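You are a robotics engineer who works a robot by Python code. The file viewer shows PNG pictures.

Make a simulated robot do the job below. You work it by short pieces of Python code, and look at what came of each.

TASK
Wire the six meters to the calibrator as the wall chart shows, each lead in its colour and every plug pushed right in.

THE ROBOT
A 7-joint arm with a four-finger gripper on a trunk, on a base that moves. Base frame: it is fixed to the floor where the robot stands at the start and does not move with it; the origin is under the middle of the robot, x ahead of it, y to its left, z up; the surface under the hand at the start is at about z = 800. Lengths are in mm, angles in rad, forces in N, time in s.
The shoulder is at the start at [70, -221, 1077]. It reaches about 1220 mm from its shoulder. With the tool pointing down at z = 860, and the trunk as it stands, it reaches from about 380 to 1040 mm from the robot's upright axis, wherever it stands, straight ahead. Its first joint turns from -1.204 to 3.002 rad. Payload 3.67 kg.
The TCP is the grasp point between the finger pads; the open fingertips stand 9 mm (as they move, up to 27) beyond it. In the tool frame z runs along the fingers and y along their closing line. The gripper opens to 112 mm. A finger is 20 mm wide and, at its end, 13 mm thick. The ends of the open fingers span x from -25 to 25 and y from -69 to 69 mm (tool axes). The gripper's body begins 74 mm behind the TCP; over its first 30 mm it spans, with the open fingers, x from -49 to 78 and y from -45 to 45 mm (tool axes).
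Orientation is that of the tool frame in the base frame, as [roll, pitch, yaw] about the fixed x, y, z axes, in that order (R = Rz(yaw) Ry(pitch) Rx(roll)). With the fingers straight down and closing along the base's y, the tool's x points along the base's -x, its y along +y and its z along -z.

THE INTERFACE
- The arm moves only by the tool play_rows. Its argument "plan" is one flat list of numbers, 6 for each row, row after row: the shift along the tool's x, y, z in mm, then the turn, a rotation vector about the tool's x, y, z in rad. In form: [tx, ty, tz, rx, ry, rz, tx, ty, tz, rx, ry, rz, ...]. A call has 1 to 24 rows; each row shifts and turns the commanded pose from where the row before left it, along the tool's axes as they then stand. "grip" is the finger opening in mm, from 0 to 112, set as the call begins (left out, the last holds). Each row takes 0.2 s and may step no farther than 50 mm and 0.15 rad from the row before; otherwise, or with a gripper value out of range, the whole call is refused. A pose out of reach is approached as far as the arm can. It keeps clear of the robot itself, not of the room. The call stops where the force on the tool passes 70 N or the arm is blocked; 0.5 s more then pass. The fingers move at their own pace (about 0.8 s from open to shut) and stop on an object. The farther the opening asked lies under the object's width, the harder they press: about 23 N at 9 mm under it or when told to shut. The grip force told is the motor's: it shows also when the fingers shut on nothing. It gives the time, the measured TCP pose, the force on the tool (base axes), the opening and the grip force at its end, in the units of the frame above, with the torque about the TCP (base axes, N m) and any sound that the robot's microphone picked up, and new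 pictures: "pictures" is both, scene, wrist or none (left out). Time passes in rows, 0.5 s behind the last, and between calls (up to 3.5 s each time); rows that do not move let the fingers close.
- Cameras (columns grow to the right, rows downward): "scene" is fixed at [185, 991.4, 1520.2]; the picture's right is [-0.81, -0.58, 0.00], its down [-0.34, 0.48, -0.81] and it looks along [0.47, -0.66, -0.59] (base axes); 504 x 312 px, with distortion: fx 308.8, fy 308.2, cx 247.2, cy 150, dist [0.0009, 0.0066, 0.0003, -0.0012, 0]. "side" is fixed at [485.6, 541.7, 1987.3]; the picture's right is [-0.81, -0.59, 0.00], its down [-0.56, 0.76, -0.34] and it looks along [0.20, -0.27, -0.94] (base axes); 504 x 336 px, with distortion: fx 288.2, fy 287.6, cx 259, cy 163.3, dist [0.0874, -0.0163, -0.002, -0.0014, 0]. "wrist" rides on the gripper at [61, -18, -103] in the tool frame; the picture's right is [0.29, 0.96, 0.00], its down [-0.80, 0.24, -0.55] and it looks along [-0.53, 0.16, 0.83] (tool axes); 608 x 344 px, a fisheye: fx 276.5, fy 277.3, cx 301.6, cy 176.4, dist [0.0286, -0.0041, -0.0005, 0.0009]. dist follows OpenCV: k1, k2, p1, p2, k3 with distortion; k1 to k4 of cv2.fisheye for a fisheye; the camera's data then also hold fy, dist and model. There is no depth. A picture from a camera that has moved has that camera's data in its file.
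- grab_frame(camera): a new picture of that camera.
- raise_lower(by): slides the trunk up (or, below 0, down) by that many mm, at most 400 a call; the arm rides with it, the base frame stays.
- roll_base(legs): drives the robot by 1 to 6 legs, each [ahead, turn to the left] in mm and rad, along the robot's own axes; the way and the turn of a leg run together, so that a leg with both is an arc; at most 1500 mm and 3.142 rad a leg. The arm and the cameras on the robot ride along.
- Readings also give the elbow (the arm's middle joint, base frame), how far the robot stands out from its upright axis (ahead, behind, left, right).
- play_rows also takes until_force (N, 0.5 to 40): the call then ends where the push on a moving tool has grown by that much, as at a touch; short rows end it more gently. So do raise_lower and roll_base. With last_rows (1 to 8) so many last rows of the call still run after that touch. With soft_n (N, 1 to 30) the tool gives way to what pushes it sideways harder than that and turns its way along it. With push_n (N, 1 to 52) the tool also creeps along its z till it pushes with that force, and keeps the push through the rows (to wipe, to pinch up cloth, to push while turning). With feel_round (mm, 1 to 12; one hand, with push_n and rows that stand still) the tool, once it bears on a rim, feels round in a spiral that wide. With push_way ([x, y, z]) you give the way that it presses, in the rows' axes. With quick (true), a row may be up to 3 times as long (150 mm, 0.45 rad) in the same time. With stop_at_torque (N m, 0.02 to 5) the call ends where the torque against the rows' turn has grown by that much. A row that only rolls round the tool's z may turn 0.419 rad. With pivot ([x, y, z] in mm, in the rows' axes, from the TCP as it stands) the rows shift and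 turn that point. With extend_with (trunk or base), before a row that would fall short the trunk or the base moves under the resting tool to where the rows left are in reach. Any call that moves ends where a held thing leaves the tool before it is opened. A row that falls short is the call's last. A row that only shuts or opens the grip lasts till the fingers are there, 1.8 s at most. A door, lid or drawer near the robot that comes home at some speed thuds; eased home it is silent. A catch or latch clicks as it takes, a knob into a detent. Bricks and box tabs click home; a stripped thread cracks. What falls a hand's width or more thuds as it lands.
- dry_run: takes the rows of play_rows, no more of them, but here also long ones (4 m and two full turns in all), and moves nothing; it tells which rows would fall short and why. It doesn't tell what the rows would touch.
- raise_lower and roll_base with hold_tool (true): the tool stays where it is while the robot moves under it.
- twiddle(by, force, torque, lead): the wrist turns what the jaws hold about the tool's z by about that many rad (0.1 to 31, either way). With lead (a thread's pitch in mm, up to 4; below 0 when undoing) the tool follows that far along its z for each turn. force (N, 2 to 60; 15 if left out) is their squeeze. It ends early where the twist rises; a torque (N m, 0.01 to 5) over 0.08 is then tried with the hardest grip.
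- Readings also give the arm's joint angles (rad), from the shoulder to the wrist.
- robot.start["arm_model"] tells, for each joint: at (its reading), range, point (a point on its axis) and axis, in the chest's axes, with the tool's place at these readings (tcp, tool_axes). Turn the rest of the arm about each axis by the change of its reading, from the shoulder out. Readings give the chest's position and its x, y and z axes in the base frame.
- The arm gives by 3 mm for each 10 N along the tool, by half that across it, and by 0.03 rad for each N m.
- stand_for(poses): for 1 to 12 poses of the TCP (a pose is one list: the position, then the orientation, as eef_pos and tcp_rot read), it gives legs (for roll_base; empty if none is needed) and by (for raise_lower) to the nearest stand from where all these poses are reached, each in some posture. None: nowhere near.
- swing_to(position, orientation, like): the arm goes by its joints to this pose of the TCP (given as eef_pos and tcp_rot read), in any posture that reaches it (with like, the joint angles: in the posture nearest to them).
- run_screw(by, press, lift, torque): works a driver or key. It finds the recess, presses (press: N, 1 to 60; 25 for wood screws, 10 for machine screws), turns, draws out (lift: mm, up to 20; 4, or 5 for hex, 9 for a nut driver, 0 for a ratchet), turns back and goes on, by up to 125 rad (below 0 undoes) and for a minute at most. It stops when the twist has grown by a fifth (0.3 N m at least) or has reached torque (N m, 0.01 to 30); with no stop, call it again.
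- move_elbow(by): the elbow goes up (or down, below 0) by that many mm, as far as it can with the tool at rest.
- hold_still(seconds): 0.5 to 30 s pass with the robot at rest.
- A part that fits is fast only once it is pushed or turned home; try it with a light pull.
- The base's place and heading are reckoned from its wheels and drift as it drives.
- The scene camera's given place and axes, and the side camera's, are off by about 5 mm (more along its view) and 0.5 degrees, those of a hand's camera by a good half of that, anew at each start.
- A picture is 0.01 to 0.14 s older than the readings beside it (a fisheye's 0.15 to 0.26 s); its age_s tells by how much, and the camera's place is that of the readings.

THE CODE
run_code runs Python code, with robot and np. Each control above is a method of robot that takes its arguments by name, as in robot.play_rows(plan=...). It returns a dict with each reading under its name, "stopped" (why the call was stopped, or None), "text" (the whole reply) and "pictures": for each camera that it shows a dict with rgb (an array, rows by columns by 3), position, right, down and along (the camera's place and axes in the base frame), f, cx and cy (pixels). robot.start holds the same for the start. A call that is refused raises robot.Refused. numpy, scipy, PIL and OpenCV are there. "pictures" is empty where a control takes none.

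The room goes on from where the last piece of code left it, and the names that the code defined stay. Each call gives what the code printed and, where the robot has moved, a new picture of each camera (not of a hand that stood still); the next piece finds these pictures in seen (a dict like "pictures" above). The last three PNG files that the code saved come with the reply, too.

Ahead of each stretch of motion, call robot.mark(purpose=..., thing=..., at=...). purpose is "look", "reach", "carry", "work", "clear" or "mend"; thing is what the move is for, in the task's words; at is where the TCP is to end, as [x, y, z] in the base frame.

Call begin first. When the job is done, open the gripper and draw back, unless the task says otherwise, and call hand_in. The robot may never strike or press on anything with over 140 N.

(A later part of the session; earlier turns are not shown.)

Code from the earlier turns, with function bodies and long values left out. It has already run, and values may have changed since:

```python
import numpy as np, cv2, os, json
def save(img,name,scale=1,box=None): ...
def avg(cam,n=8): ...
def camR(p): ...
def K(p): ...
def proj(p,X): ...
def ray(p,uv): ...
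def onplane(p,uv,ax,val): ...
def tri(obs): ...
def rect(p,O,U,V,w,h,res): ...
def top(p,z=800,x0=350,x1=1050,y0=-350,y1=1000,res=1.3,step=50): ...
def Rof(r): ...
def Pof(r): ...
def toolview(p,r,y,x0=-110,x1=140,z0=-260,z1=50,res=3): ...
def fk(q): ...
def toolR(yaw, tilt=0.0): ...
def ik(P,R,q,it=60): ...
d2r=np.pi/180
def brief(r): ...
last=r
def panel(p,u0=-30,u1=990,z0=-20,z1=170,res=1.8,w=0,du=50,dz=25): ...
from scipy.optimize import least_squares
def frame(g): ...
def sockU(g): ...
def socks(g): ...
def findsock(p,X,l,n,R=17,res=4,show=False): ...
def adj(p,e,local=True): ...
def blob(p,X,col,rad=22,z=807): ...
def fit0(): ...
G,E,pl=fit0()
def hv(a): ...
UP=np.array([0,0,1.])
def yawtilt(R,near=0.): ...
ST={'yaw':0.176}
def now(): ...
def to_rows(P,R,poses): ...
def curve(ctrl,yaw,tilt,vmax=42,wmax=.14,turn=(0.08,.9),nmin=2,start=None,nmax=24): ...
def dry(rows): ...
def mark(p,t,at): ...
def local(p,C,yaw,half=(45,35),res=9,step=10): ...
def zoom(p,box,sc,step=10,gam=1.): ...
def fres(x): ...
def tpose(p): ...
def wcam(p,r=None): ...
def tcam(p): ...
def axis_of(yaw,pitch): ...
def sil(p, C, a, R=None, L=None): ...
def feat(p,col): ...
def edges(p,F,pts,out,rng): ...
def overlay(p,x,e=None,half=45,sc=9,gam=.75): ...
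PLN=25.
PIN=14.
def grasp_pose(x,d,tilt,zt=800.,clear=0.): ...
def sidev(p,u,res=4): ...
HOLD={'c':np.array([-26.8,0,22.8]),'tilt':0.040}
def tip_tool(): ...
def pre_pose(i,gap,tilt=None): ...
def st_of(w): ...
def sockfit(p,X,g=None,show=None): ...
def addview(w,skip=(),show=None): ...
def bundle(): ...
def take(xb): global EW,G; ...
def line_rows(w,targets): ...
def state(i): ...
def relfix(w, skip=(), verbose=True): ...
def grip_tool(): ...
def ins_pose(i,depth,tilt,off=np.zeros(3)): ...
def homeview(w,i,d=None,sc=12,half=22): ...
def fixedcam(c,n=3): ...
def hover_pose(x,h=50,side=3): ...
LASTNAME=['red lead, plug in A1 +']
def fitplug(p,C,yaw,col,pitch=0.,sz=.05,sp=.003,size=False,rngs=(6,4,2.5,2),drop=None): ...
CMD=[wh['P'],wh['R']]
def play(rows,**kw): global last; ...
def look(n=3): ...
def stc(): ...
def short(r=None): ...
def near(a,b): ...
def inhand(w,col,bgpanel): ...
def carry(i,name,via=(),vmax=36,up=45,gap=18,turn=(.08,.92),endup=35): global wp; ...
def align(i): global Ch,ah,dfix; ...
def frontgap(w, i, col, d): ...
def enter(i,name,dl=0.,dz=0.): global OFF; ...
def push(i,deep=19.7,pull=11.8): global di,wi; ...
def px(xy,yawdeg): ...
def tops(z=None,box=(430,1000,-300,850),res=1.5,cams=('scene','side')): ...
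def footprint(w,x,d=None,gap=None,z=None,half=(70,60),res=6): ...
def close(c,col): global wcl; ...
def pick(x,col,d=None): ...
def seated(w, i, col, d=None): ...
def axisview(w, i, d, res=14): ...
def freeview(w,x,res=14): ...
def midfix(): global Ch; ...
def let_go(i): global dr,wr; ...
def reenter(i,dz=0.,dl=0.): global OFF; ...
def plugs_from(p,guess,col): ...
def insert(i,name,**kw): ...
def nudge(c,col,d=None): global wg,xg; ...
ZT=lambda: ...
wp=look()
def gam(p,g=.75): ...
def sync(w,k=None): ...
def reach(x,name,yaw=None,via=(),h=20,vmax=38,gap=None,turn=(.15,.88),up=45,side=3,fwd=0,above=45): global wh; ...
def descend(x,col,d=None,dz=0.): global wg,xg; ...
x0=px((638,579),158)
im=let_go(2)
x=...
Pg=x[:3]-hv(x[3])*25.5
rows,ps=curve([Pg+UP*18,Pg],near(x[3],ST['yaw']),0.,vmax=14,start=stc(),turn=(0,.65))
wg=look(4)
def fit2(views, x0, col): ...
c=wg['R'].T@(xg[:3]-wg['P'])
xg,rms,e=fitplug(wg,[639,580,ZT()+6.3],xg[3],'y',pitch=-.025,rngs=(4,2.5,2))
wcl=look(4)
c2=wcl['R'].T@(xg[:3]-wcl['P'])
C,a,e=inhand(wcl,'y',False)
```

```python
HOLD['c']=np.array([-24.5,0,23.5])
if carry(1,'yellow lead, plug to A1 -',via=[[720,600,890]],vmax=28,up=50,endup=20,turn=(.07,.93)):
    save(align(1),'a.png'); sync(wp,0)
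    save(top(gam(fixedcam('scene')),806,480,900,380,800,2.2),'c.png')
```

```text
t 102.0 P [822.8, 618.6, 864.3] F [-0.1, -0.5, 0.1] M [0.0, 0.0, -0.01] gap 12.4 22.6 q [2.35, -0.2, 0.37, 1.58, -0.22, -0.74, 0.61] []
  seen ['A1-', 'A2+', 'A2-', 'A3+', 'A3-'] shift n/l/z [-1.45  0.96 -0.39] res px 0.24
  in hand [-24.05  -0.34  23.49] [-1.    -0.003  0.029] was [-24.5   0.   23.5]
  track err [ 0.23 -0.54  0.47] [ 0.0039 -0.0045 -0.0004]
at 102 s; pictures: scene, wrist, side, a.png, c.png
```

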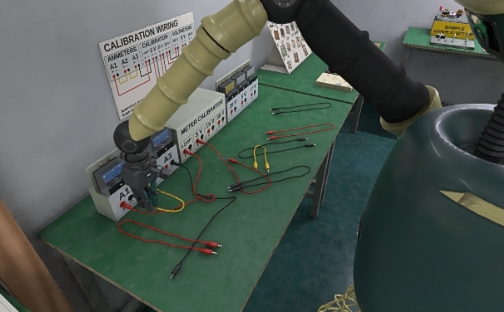

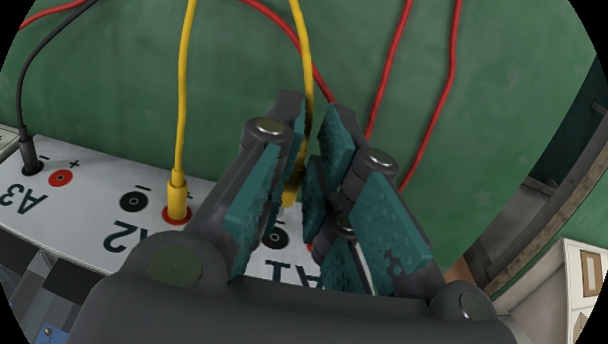

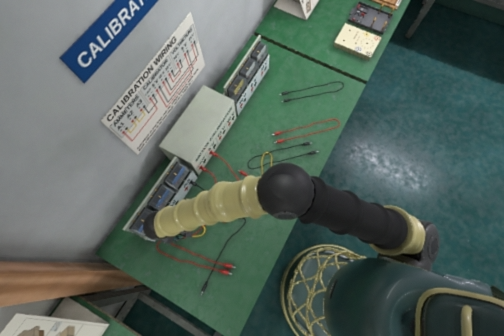

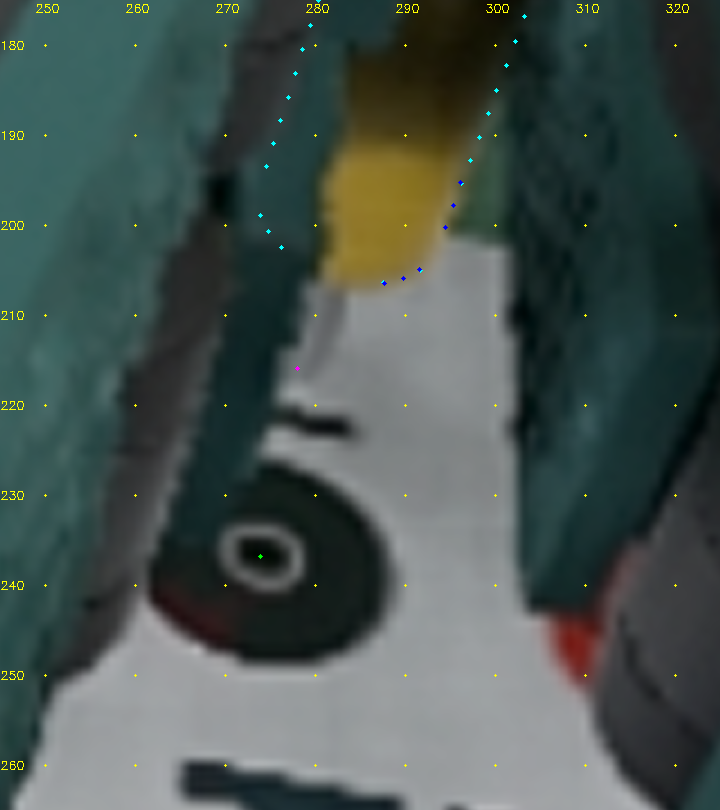

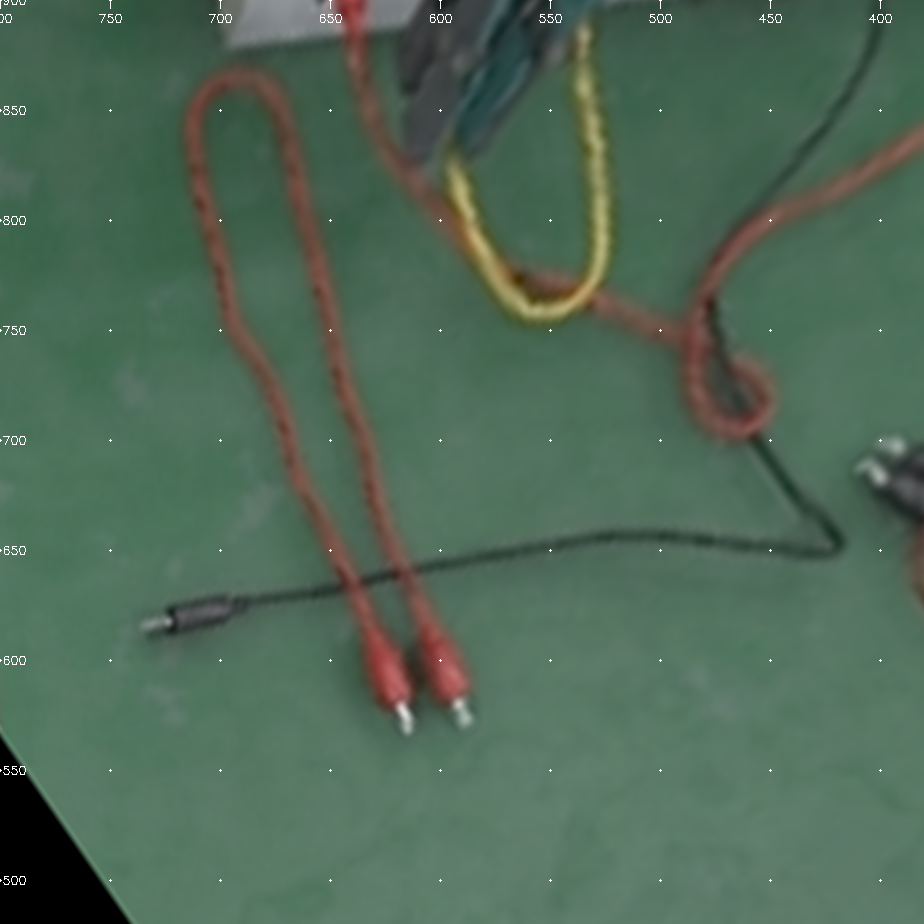

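```python
ok,ims=insert(1,'yellow lead, plug into A1 -')
save(np.hstack(ims),'a.png')
```

```text
t 104.0 P [844.6, 623.9, 865.5] F [-2.3, -0.5, 0.3] M [-0.01, 0.04, 0.0] gap 12.4 22.6 q [2.31, -0.19, 0.37, 1.5, -0.23, -0.79, 0.6] []
  seen ['A2+', 'A2-', 'A3+', 'A3-'] shift n/l/z [-1.2   0.67  0.05] res px 0.12
  tip in/right/up [ 3.54 -0.04  1.01] F [-2.3  0.2  0.3]
t 106.0 P [853.3, 623.5, 861.7] F [2.5, 3.1, -3.7] M [0.06, 0.11, 0.12] gap 12.4 23.2 q [2.34, -0.22, 0.35, 1.55, -0.25, -0.66, 0.64] ['heard: snap']
  seen ['A2+', 'A2-', 'A3+', 'A3-'] shift n/l/z [ 0.37  0.12 -0.13] res px 0.07
  T 0.138 tip in/right/up [14.68 -0.2   3.23] F [ 2.9 -2.8 -3.7] Ml -0.102 shoulder gap (np.float64(0.15), np.float64(10.0), np.float64(5.8), 84)
at 106 s; pictures: scene, wrist, side, a.png
```

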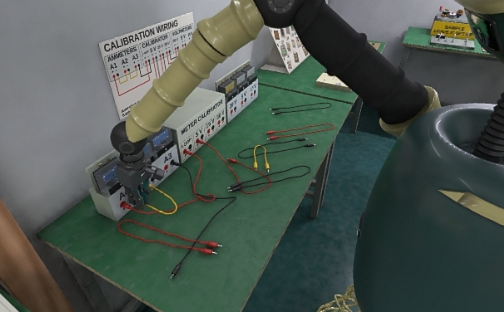

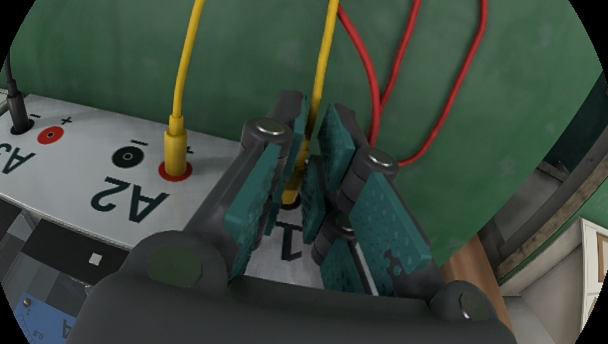

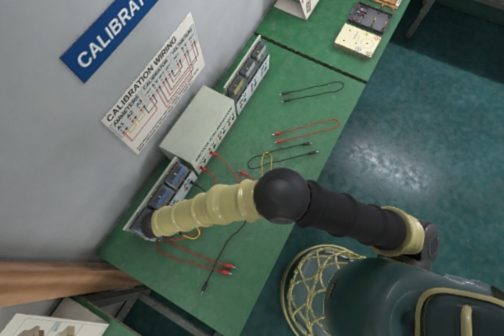

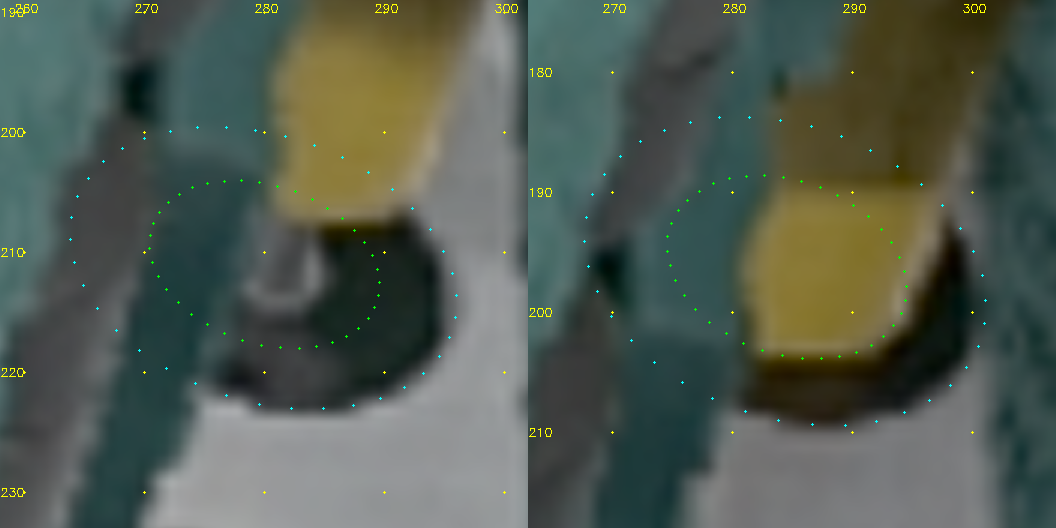

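```python
Sx=fixedcam('scene',6); Dx=fixedcam('side',6)
print(blob(Sx,(688,243),'y'),blob(Dx,(688,243),'y'))
x0=px((688.5,243),125)
im=let_go(1)
if reach(x0,'yellow lead A2-A3, first plug',via=[[760,450,935]],h=45,side=6,above=30):
    x,rms,e=fitplug(wh,x0[:3],x0[3],'y',rngs=(8,5,3,2)); print(np.round(x,2),rms,x[3]/d2r)
    save(np.hstack([overlay(wh,x,e,half=60,sc=7),footprint(wh,x)]),'a.png')
save(im,'b.png')
```

```text
[691.2899133  243.63449137 807.        ] [711.71399743 216.85460206 807.        ]
t 107.1 P [851.9, 623.7, 861.8] F [-1.0, -0.5, 0.5] M [-0.03, 0.05, 0.0] gap 22.4 0.0 q [2.33, -0.22, 0.35, 1.55, -0.25, -0.66, 0.63] []
  seen ['A2+', 'A2-', 'A3+', 'A3-'] shift n/l/z [ 1.67  0.3  -0.07] res px 0.09
  released gap (np.float64(0.25), np.float64(10.0), np.float64(5.7), 77)
A1- view from normal 45.7 e1 l/z [0.17 0.99] e2 l/z [ 0.99 -0.17] dist 160
t 112.0 P [708.1, 225.7, 874.0] F [0.8, -1.1, 0.6] M [0.04, -0.02, -0.03] gap 22.4 0.1 q [2.55, 0.74, 0.33, 2.16, -1.1, -0.89, -1.21] []
  track err [-0.59  0.81  0.41] [-0.0017  0.0047 -0.0016]
[687.73 248.97 806.94   2.17  -0.     6.02  25.  ] (0.28, 26) 124.59438894576515
at 112 s; pictures: scene, wrist, side, a.png, b.png
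```

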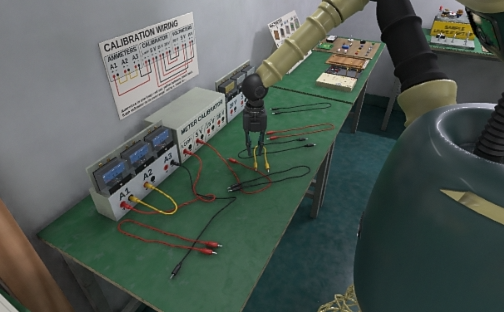

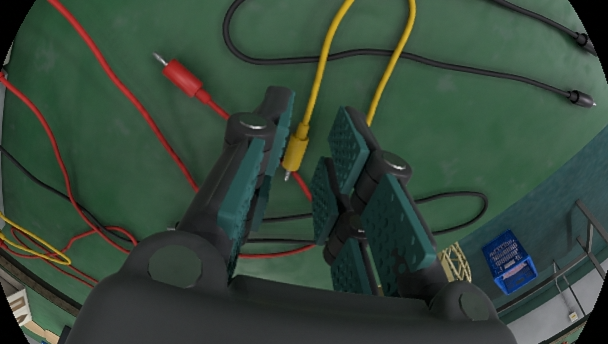

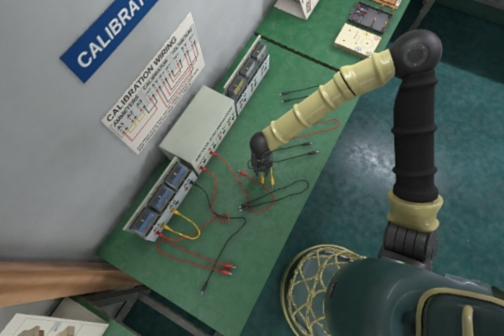

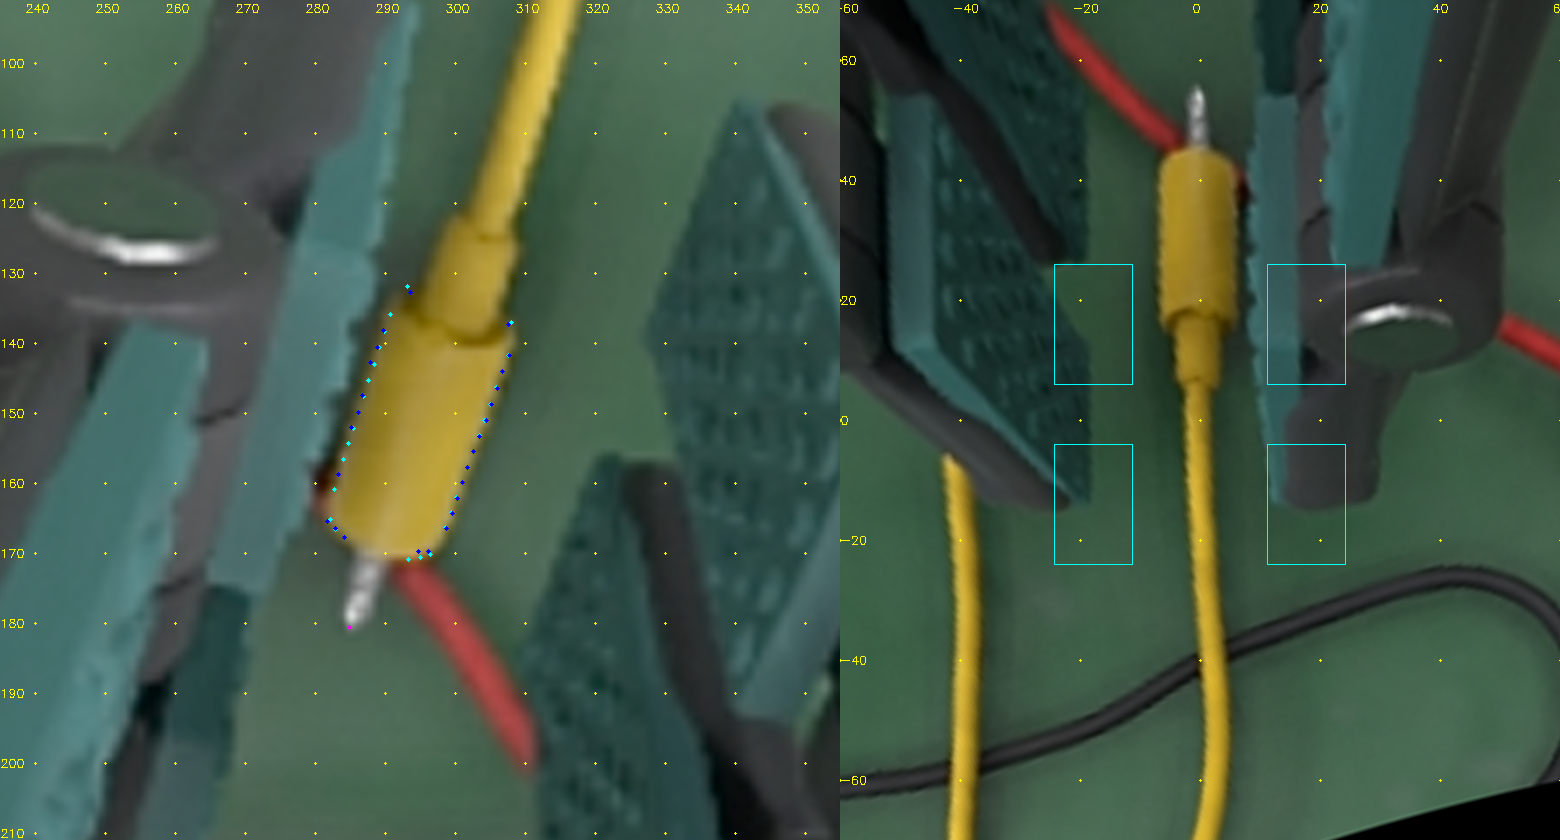

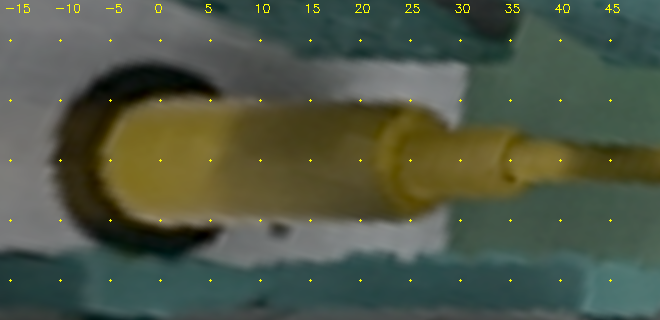

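```python
x[:3]+=toolR(x[3])[:,1]*1.2
if pick(x,'y',d=14):
    P0=CMD[0]; Top=np.array([785,170,1150.])
    rows,ps=curve([P0+UP*90,Top-[15,-10,130],Top],G[2],HOLD['tilt'],vmax=24,start=stc(),turn=(.1,.95))
    t=dry(rows); print(len(rows),t)
    if 'every row' in t:
        mark('carry','yellow lead A2-A3, lifted clear of the black lead',Top); play(rows); short()
        Sx=fixedcam('scene',4); Dx=fixedcam('side',4)
        save(zoom(Sx,(200,30,340,200),6,gam=.8,step=20),'a.png'); save(zoom(Dx,(200,90,340,220),6,gam=.8,step=20),'b.png')
```

```text
t 113.5 P [704.2, 227.0, 828.7] F [0.7, 0.5, 0.0] M [0.0, 0.03, -0.01] gap 22.4 0.0 q [2.49, 0.73, 0.3, 2.18, -1.17, -0.8, -1.16] []
code13:18: RuntimeWarning: invalid value encountered in arccos
  v=p['position']-C; e1=v-(v@a)*a; d=np.linalg.norm(e1); e1/=d; e2=np.cross(a,e1); ph=np.arccos(R/d)
  plug in tool [-25.98  -1.3   23.42] (0.41, 31) dyaw 0.001 z 829.12 aim 828.21
t 114.1 P [703.4, 224.6, 828.7] F [-0.4, 0.4, 0.4] M [0.03, 0.03, -0.01] gap 12.3 23.0 q [2.49, 0.72, 0.3, 2.18, -1.17, -0.79, -1.15] []
  held [-26.26   0.    22.46] 0.045 zoff 1.11 fz 0.4 by picture [-25.33  -0.4   22.42] [-0.999 -0.001  0.045]
19 every row is in reach
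t 118.3 P [784.2, 168.8, 1151.8] F [-0.1, -0.5, -0.5] M [0.01, -0.02, 0.01] gap 12.3 22.8 q [2.94, 0.4, 0.05, 1.84, -0.45, -1.1, 0.22] []
at 119 s; pictures: scene, wrist, side, a.png, b.png
```

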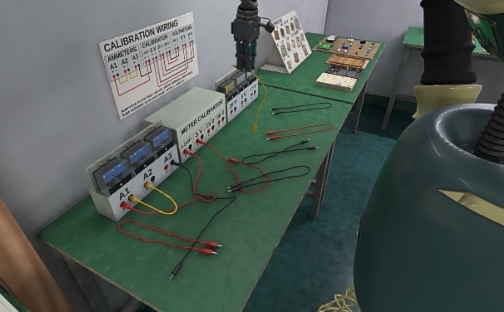

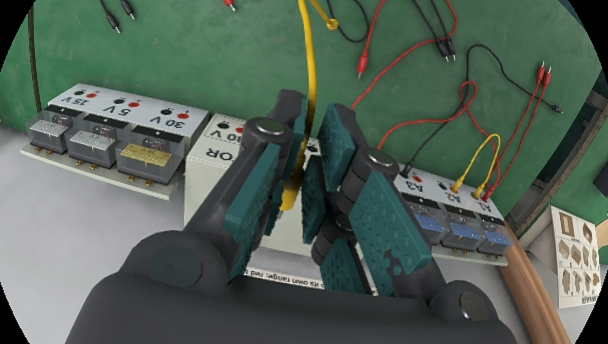

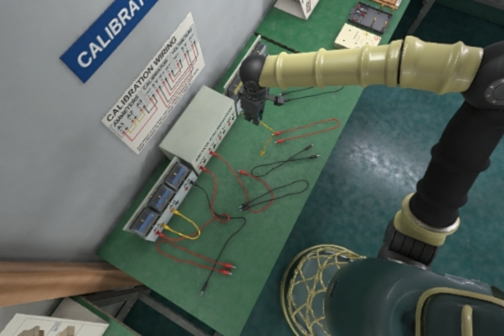

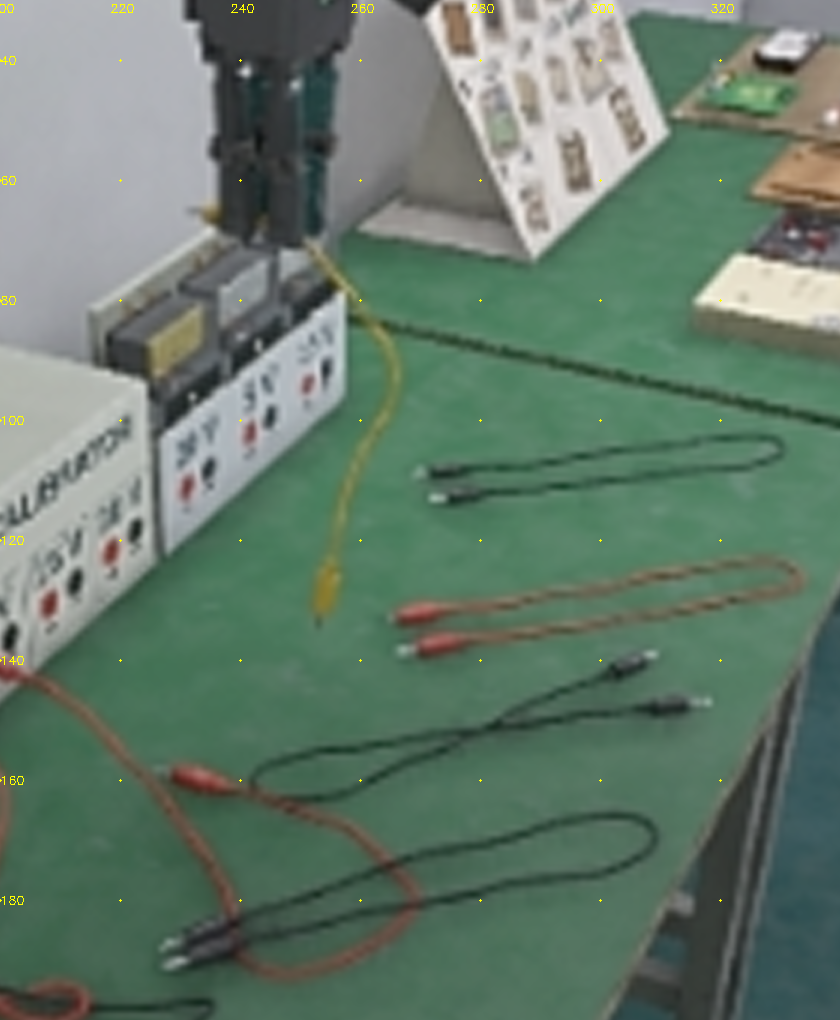

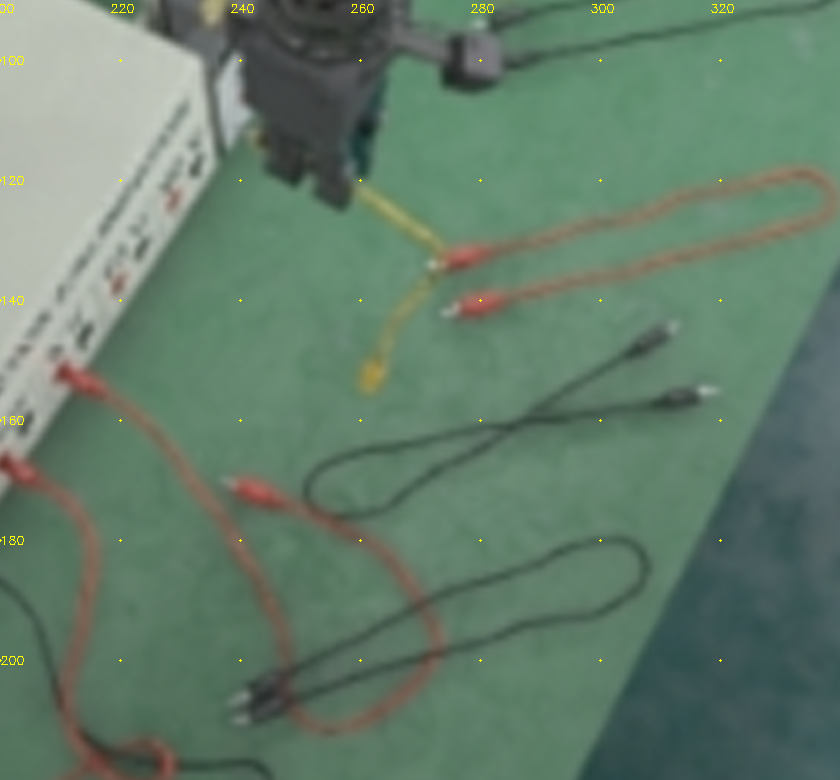

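```python
Xc,er=tri([(Sx,np.array([254.3,128.3])),(Dx,np.array([261.9,152.3]))]); print(Xc,er,Xc-Pof(last))
wt=look(); print(proj(wt,Xc)); VIEWS_EXTRA=wt
C,a,e=inhand(wt,'y',True); print(C,a)
save(top(gam(Sx),806,480,920,300,760,2.2),'a.png')
print(pre_pose(4,18)[0])
```

```text
[738.07209264 181.16834203 913.58665998] [array([0.1, 0. ]), array([-0.1, -0. ])] [ -46.12790736   12.36834203 -238.21334002]
[330.53133544  25.07469413]
[-26.04095662  -0.69831187  22.45088603] [-0.99897544 -0.00201459  0.04521095]
[840.29081567 457.5491884  862.58074748]
at 119 s; pictures: a.png
```

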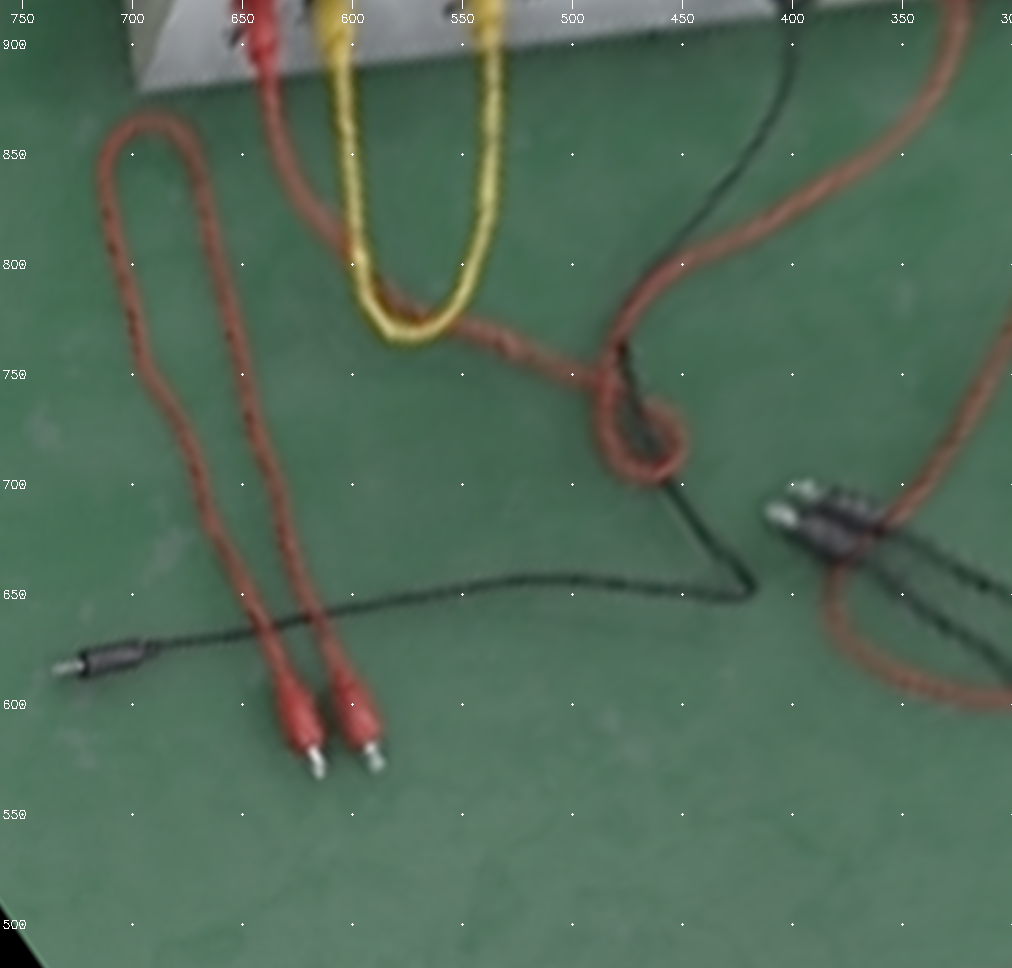

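```python
o,l,n=frame(G); Pp,Rp=pre_pose(4,18); sync(wt)
ctrl=[[720,400,1150],[655,612,1135],[712,562,1058],[775,508,962],Pp-n*28+UP*22+[0,8,0],Pp-n*10,Pp]
rows,ps=curve(ctrl,G[2],HOLD['tilt'],vmax=37,start=stc())
Pz=np.array([p for p,_ in ps]); k=np.argmax(Pz[:,2]<1064); a_=(Pz[k-1,2]-1064)/(Pz[k-1,2]-Pz[k,2]); Pt=Pz[k-1]+a_*(Pz[k]-Pz[k-1])
print(len(rows),'tip lands at',Pt[:2]+[-46,14],'moving',Pz[k]-Pz[k-1]); print(np.round(Pz[k-4:]))
t=dry(rows); print(t)
```

```text
track err [-0.75 -0.49  1.52] [ 0.0004 -0.0042  0.0052]
24 tip lands at [660.64566066 580.74841027] moving [ 18.2547089  -12.30362269 -28.06186157]
[[ 693.  497. 1138.]
 [ 684.  531. 1132.]
 [ 679.  564. 1120.]
 [ 689.  579. 1092.]
 [ 707.  567. 1064.]
 [ 725.  551. 1037.]
 [ 743.  535. 1010.]
 [ 760.  520.  983.]
 [ 776.  504.  955.]
 [ 792.  487.  927.]
 [ 807.  472.  899.]
 [ 822.  461.  875.]
 [ 835.  457.  864.]
 [ 840.  458.  863.]]
every row is in reach
at 119 s; pictures: scene, wrist, side
```

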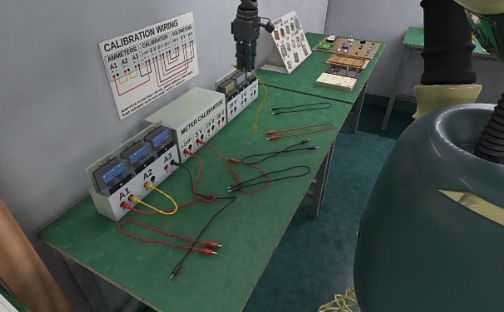

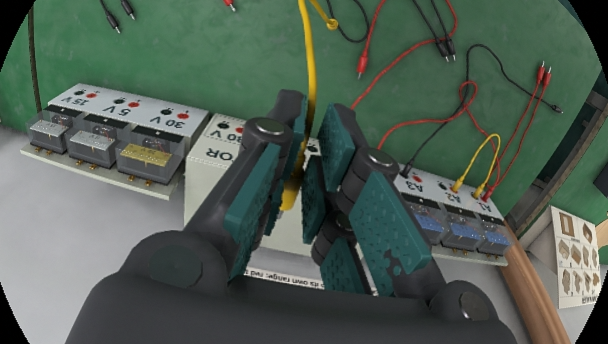

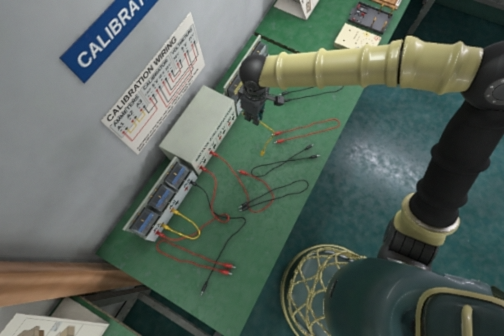

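```python
A_=np.array([702,563,1084.])
rows1,ps1=curve([[735,380,1150],A_+[0,-40,35],A_],G[2],HOLD['tilt'],vmax=30,start=stc())
mark('carry','yellow lead, plug to A3 +',Pp); play(rows1); short()
rows2,ps2=curve([[718,553,1055],[775,508,962],Pp-n*28+UP*22+[0,8,0],Pp-n*10,Pp],G[2],HOLD['tilt'],vmax=20,start=stc())
play(rows2); short(); wp=look()
save(align(4),'a.png'); sync(wp,0)
Sx=fixedcam('scene',4); save(top(gam(Sx),806,480,920,300,760,2.2),'b.png')
save(np.hstack([axisview(wp,0,dfix),axisview(wp,1,dfix)]),'c.png')
```

```text
t 122.7 P [705.5, 564.3, 1082.9] F [-0.1, -0.1, -0.9] M [-0.03, 0.0, 0.01] gap 12.3 22.2 q [2.78, -0.07, 0.47, 1.83, -0.15, -0.93, 0.61] []
t 127.3 P [843.1, 456.7, 862.5] F [-0.6, 0.4, 1.2] M [0.02, 0.0, -0.01] gap 12.3 23.2 q [2.4, -0.0, 0.25, 1.74, -0.3, -0.64, 0.48] []
  seen ['A1+', 'A1-', 'A3+', 'L+', 'L-', 'C5+', 'C5-'] shift n/l/z [-0.6  -0.61  0.31] res px 0.37
  in hand [-26.04  -0.52  22.45] [-0.999 -0.003  0.045] was [-26.26   0.    22.46]
  track err [2.6 0.1 0.1] [ 0.002   0.0023 -0.0039]
A1+ view from normal 61.1 e1 l/z [0.87 0.49] e2 l/z [ 0.49 -0.87] dist 280
A1- view from normal 58.2 e1 l/z [0.84 0.55] e2 l/z [ 0.55 -0.84] dist 257
at 127 s; pictures: scene, wrist, side, a.png, b.png, c.png
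```

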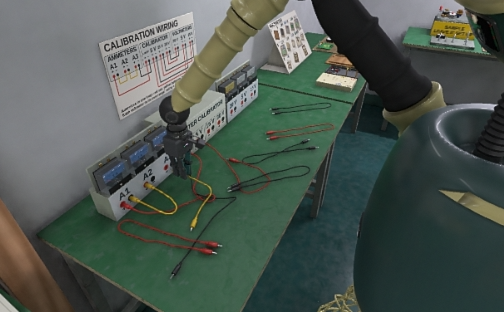

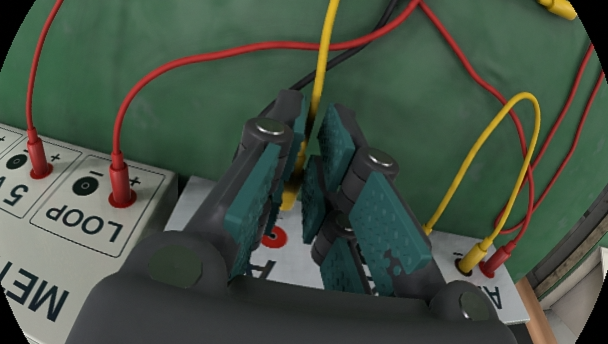

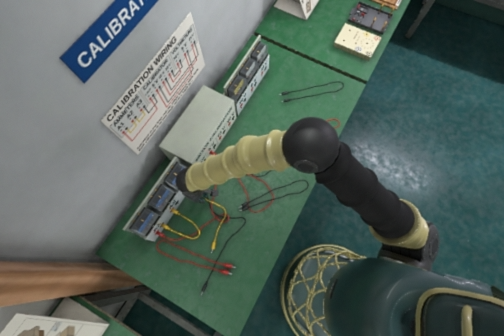

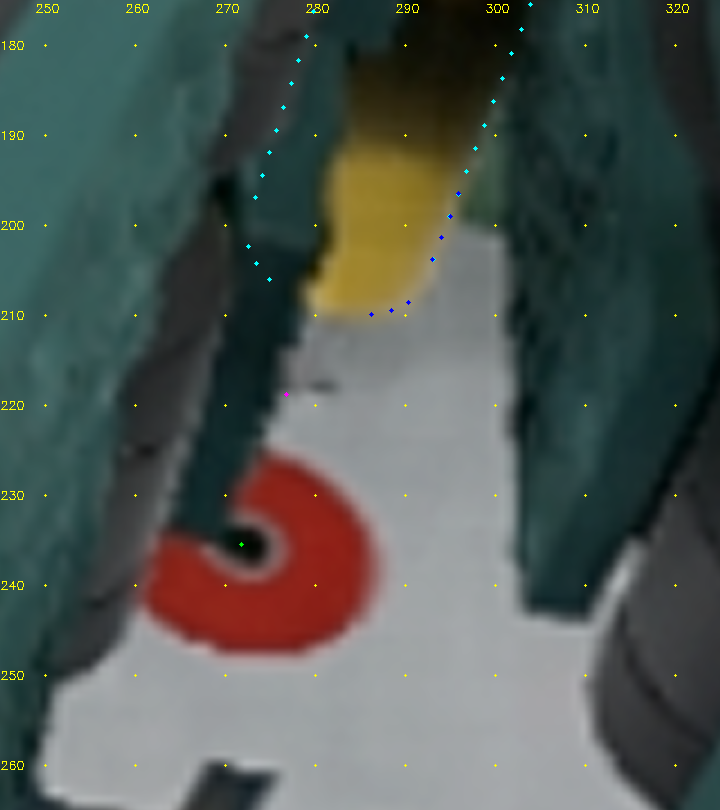

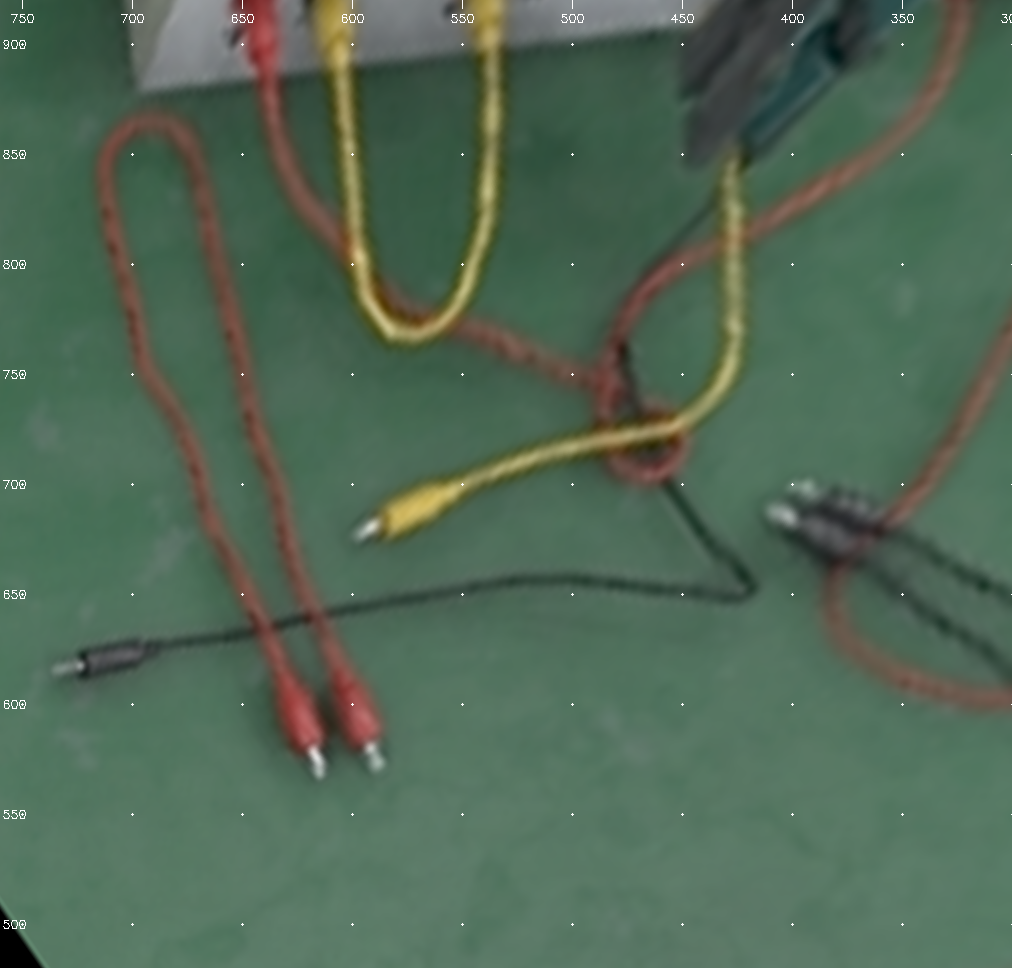

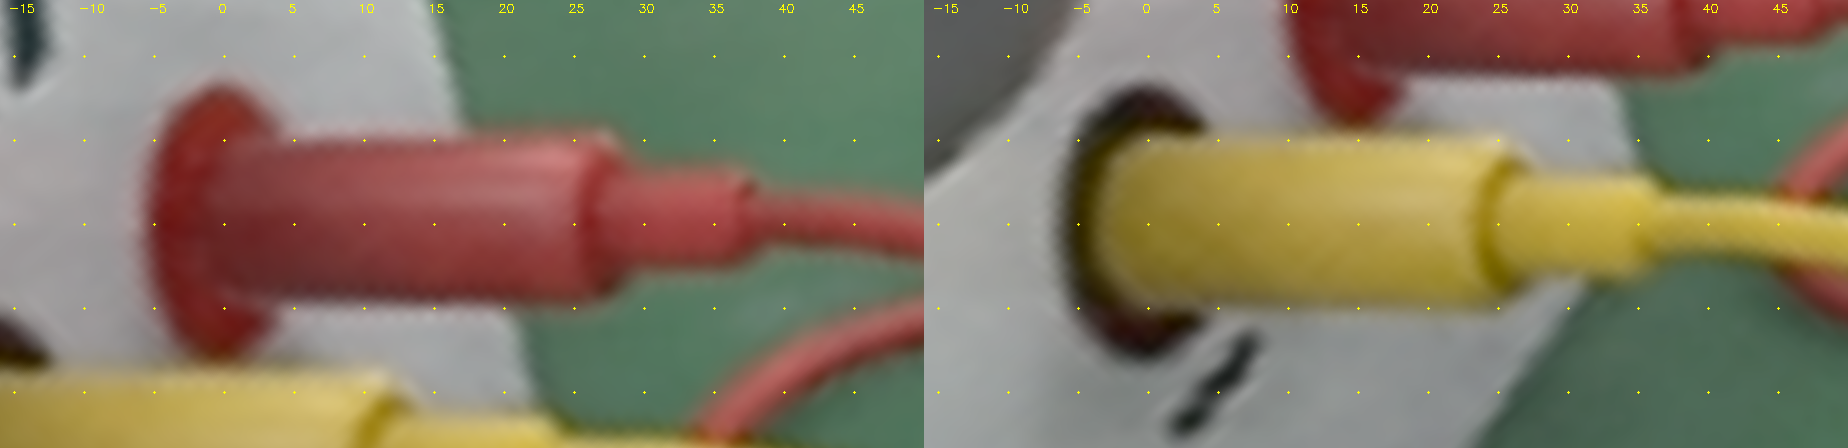

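```python
ok,ims=insert(4,'yellow lead, plug into A3 +')
save(np.hstack(ims),'a.png')
Sx=fixedcam('scene',6); Dx=fixedcam('side',6)
print(blob(Sx,(688,573),'y'),blob(Dx,(688,573),'y'))
save(np.hstack([top(gam(Sx),807,620,800,450,650,4),top(gam(Dx),807,620,800,450,650,4)]),'b.png')
```

```text
STOPPED stopped in row 7: the force on the tool changed by as much as was asked; the commanded pose now lies on the row's line, as far along as the tool got
t 129.3 P [857.6, 459.2, 863.4] F [-0.2, 0.3, 0.2] M [0.01, 0.01, 0.03] gap 12.3 23.3 q [2.38, -0.01, 0.25, 1.7, -0.3, -0.66, 0.47] []
  seen ['A1+', 'A1-', 'L+', 'L-', 'C5+', 'C5-'] shift n/l/z [ 0.89 -1.08 -0.23] res px 0.41
  tip in/right/up [ 0.26 -0.43  1.04] F [-0.2 -0.3  0.2]
[698.9565634  565.05571556 807.        ] [698.58133096 564.72847531 807.        ]
at 129 s; pictures: scene, wrist, side, a.png, b.png
```

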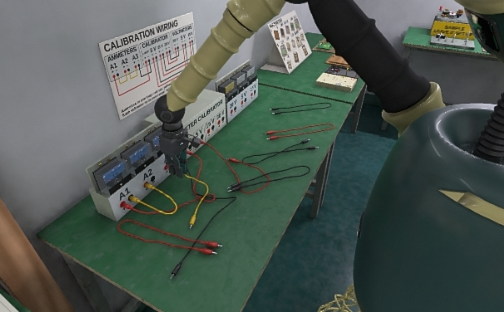

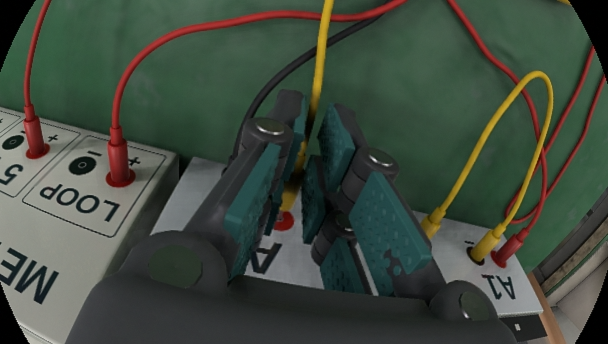

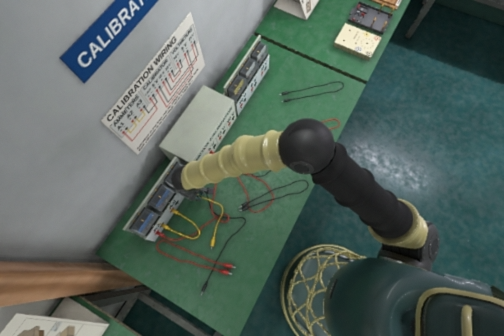

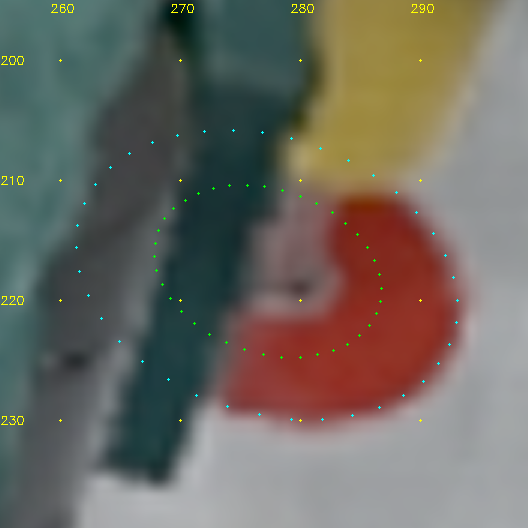

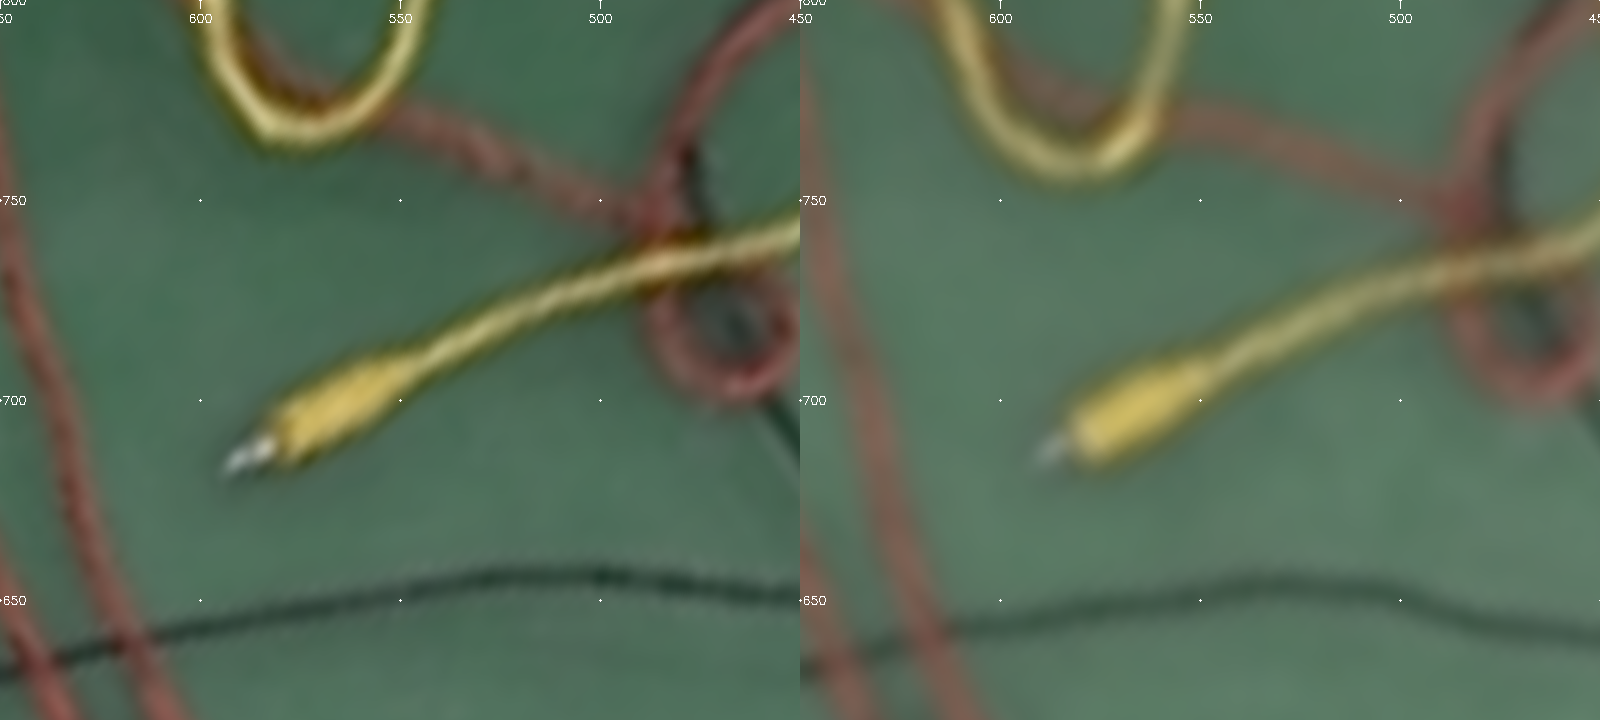

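```python
def offset(i):
    w=look(8); o,l,n=frame(G); d,ob=relfix(w,skip=(i,)); X=socks(G)[i]-d
    # the disc's free rim
    th=np.linspace(1.35,3.6,22)[:,None]; e_=np.cos(th)*l+np.sin(th)*UP
    F=-np.minimum(w['rgb'][...,0],w['rgb'][...,1]).astype(float)
    e,nn,st=edges(w,F,X+10*e_,e_,2.5)
    f=least_squares(lambda y:((proj(w,X+l*y[0]+UP*y[1]+10*e_)-e)*nn).sum(1)/.2,[0,0],loss='cauchy'); X=X+l*f.x[0]+UP*f.x[1]
    C,a,_=inhand(w,HOLD['col'],True); t=w['P']+w['R']@(C+a*(PLN/2+PIN))-X
    print('  disc shift',np.round(f.x,2),'in hand',np.round(C,2),np.round(a,3),'tip in/right/up',np.round([t@n,t@l,t[2]],2),'tip px',np.round(proj(tcam(w),C+a*(PLN/2+PIN)),1),'hole px',np.round(proj(w,X),1))
    return w,t
w_,t=offset(4)
save(zoom(w_,(262,198,298,234),24,gam=.6,step=2*3),'a.png')
```

```text
seen ['A1+', 'A1-', 'L+', 'L-', 'C5+', 'C5-'] shift n/l/z [ 0.9  -1.09 -0.22] res px 0.43
  disc shift [-0.29  0.33] in hand [-25.75  -0.49  22.44] [-0.999  0.     0.045] tip in/right/up [-0.03  0.34  0.72] tip px [277.1 218.6] hole px [277.7 217.9]
at 129 s; pictures: a.png
```

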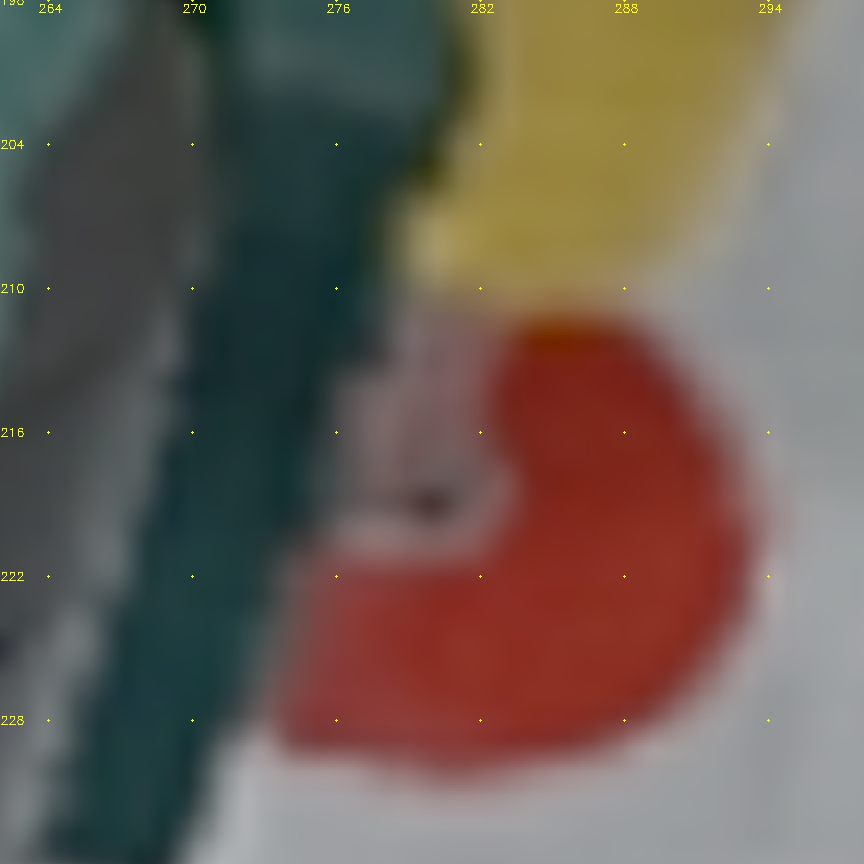

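```python
def presson(i,dl=0.,dz=0.,lim=11):
    global OFF
    o,l,n=frame(G); w=look(2); d,ob=relfix(w,skip=(i,),verbose=False)
    CMD[0]=w['P']+d; CMD[1]=w['R']; t=CMD[0]+CMD[1]@tip_tool()-socks(G)[i]
    OFF=l*(t@l+dl)+UP*(t[2]+dz)
    tg=[ins_pose(i,dp,HOLD['tilt'],OFF) for dp in(t@n-.6,1,2.3,3.4,4.4)]
    mark('work',LASTNAME[0],ins_pose(i,13.4,.1)[0]); play(to_rows(CMD[0],CMD[1],tg),until_force=lim); short()
    w=look(2); d,ob=relfix(w,skip=(i,)); t=w['P']+d+w['R']@tip_tool()-socks(G)[i]; F=np.array(last['wrist_force'])
    print('  tip in/right/up',np.round([t@n,t@l,t[2]],2),'F',np.round([F@n,F@l,F[2]],1))
    return (not last['stopped']) and -F@n<7.5 and t@n+t[2]>2.2,w,d
ok,w1,d1=presson(4,dl=-.5,dz=0.); ims=[homeview(w1,4,d1)]
if ok: ims.append(push(4,deep=20.3,pull=12.6))
save(np.hstack(ims),'a.png')
```

```text
t 130.5 P [862.1, 458.9, 863.2] F [-4.0, -0.1, 1.9] M [0.02, -0.01, -0.02] gap 12.3 22.3 q [2.37, 0.0, 0.25, 1.69, -0.3, -0.68, 0.46] []
  seen ['A1+', 'A1-', 'L+', 'L-', 'C5+', 'C5-'] shift n/l/z [-0.06 -0.49  0.41] res px 0.8
  tip in/right/up [ 2.98 -0.38  0.5 ] F [-4.  -0.4  1.9]
t 132.8 P [870.6, 460.7, 861.0] F [1.3, 1.6, -1.7] M [0.0, 0.11, 0.06] gap 12.0 22.8 q [2.38, -0.02, 0.24, 1.71, -0.31, -0.59, 0.48] ['heard: snap']
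  seen ['A1+', 'A1-', 'L+', 'L-', 'C5+'] shift n/l/z [-0.32 -0.19 -0.13] res px 0.55
  T 0.119 tip in/right/up [13.56 -0.23  1.83] F [ 1.5 -1.4 -1.7] Ml -0.109 shoulder gap (np.float64(0.55), np.float64(10.0), np.float64(5.4), 50)
at 133 s; pictures: scene, wrist, side, a.png
```

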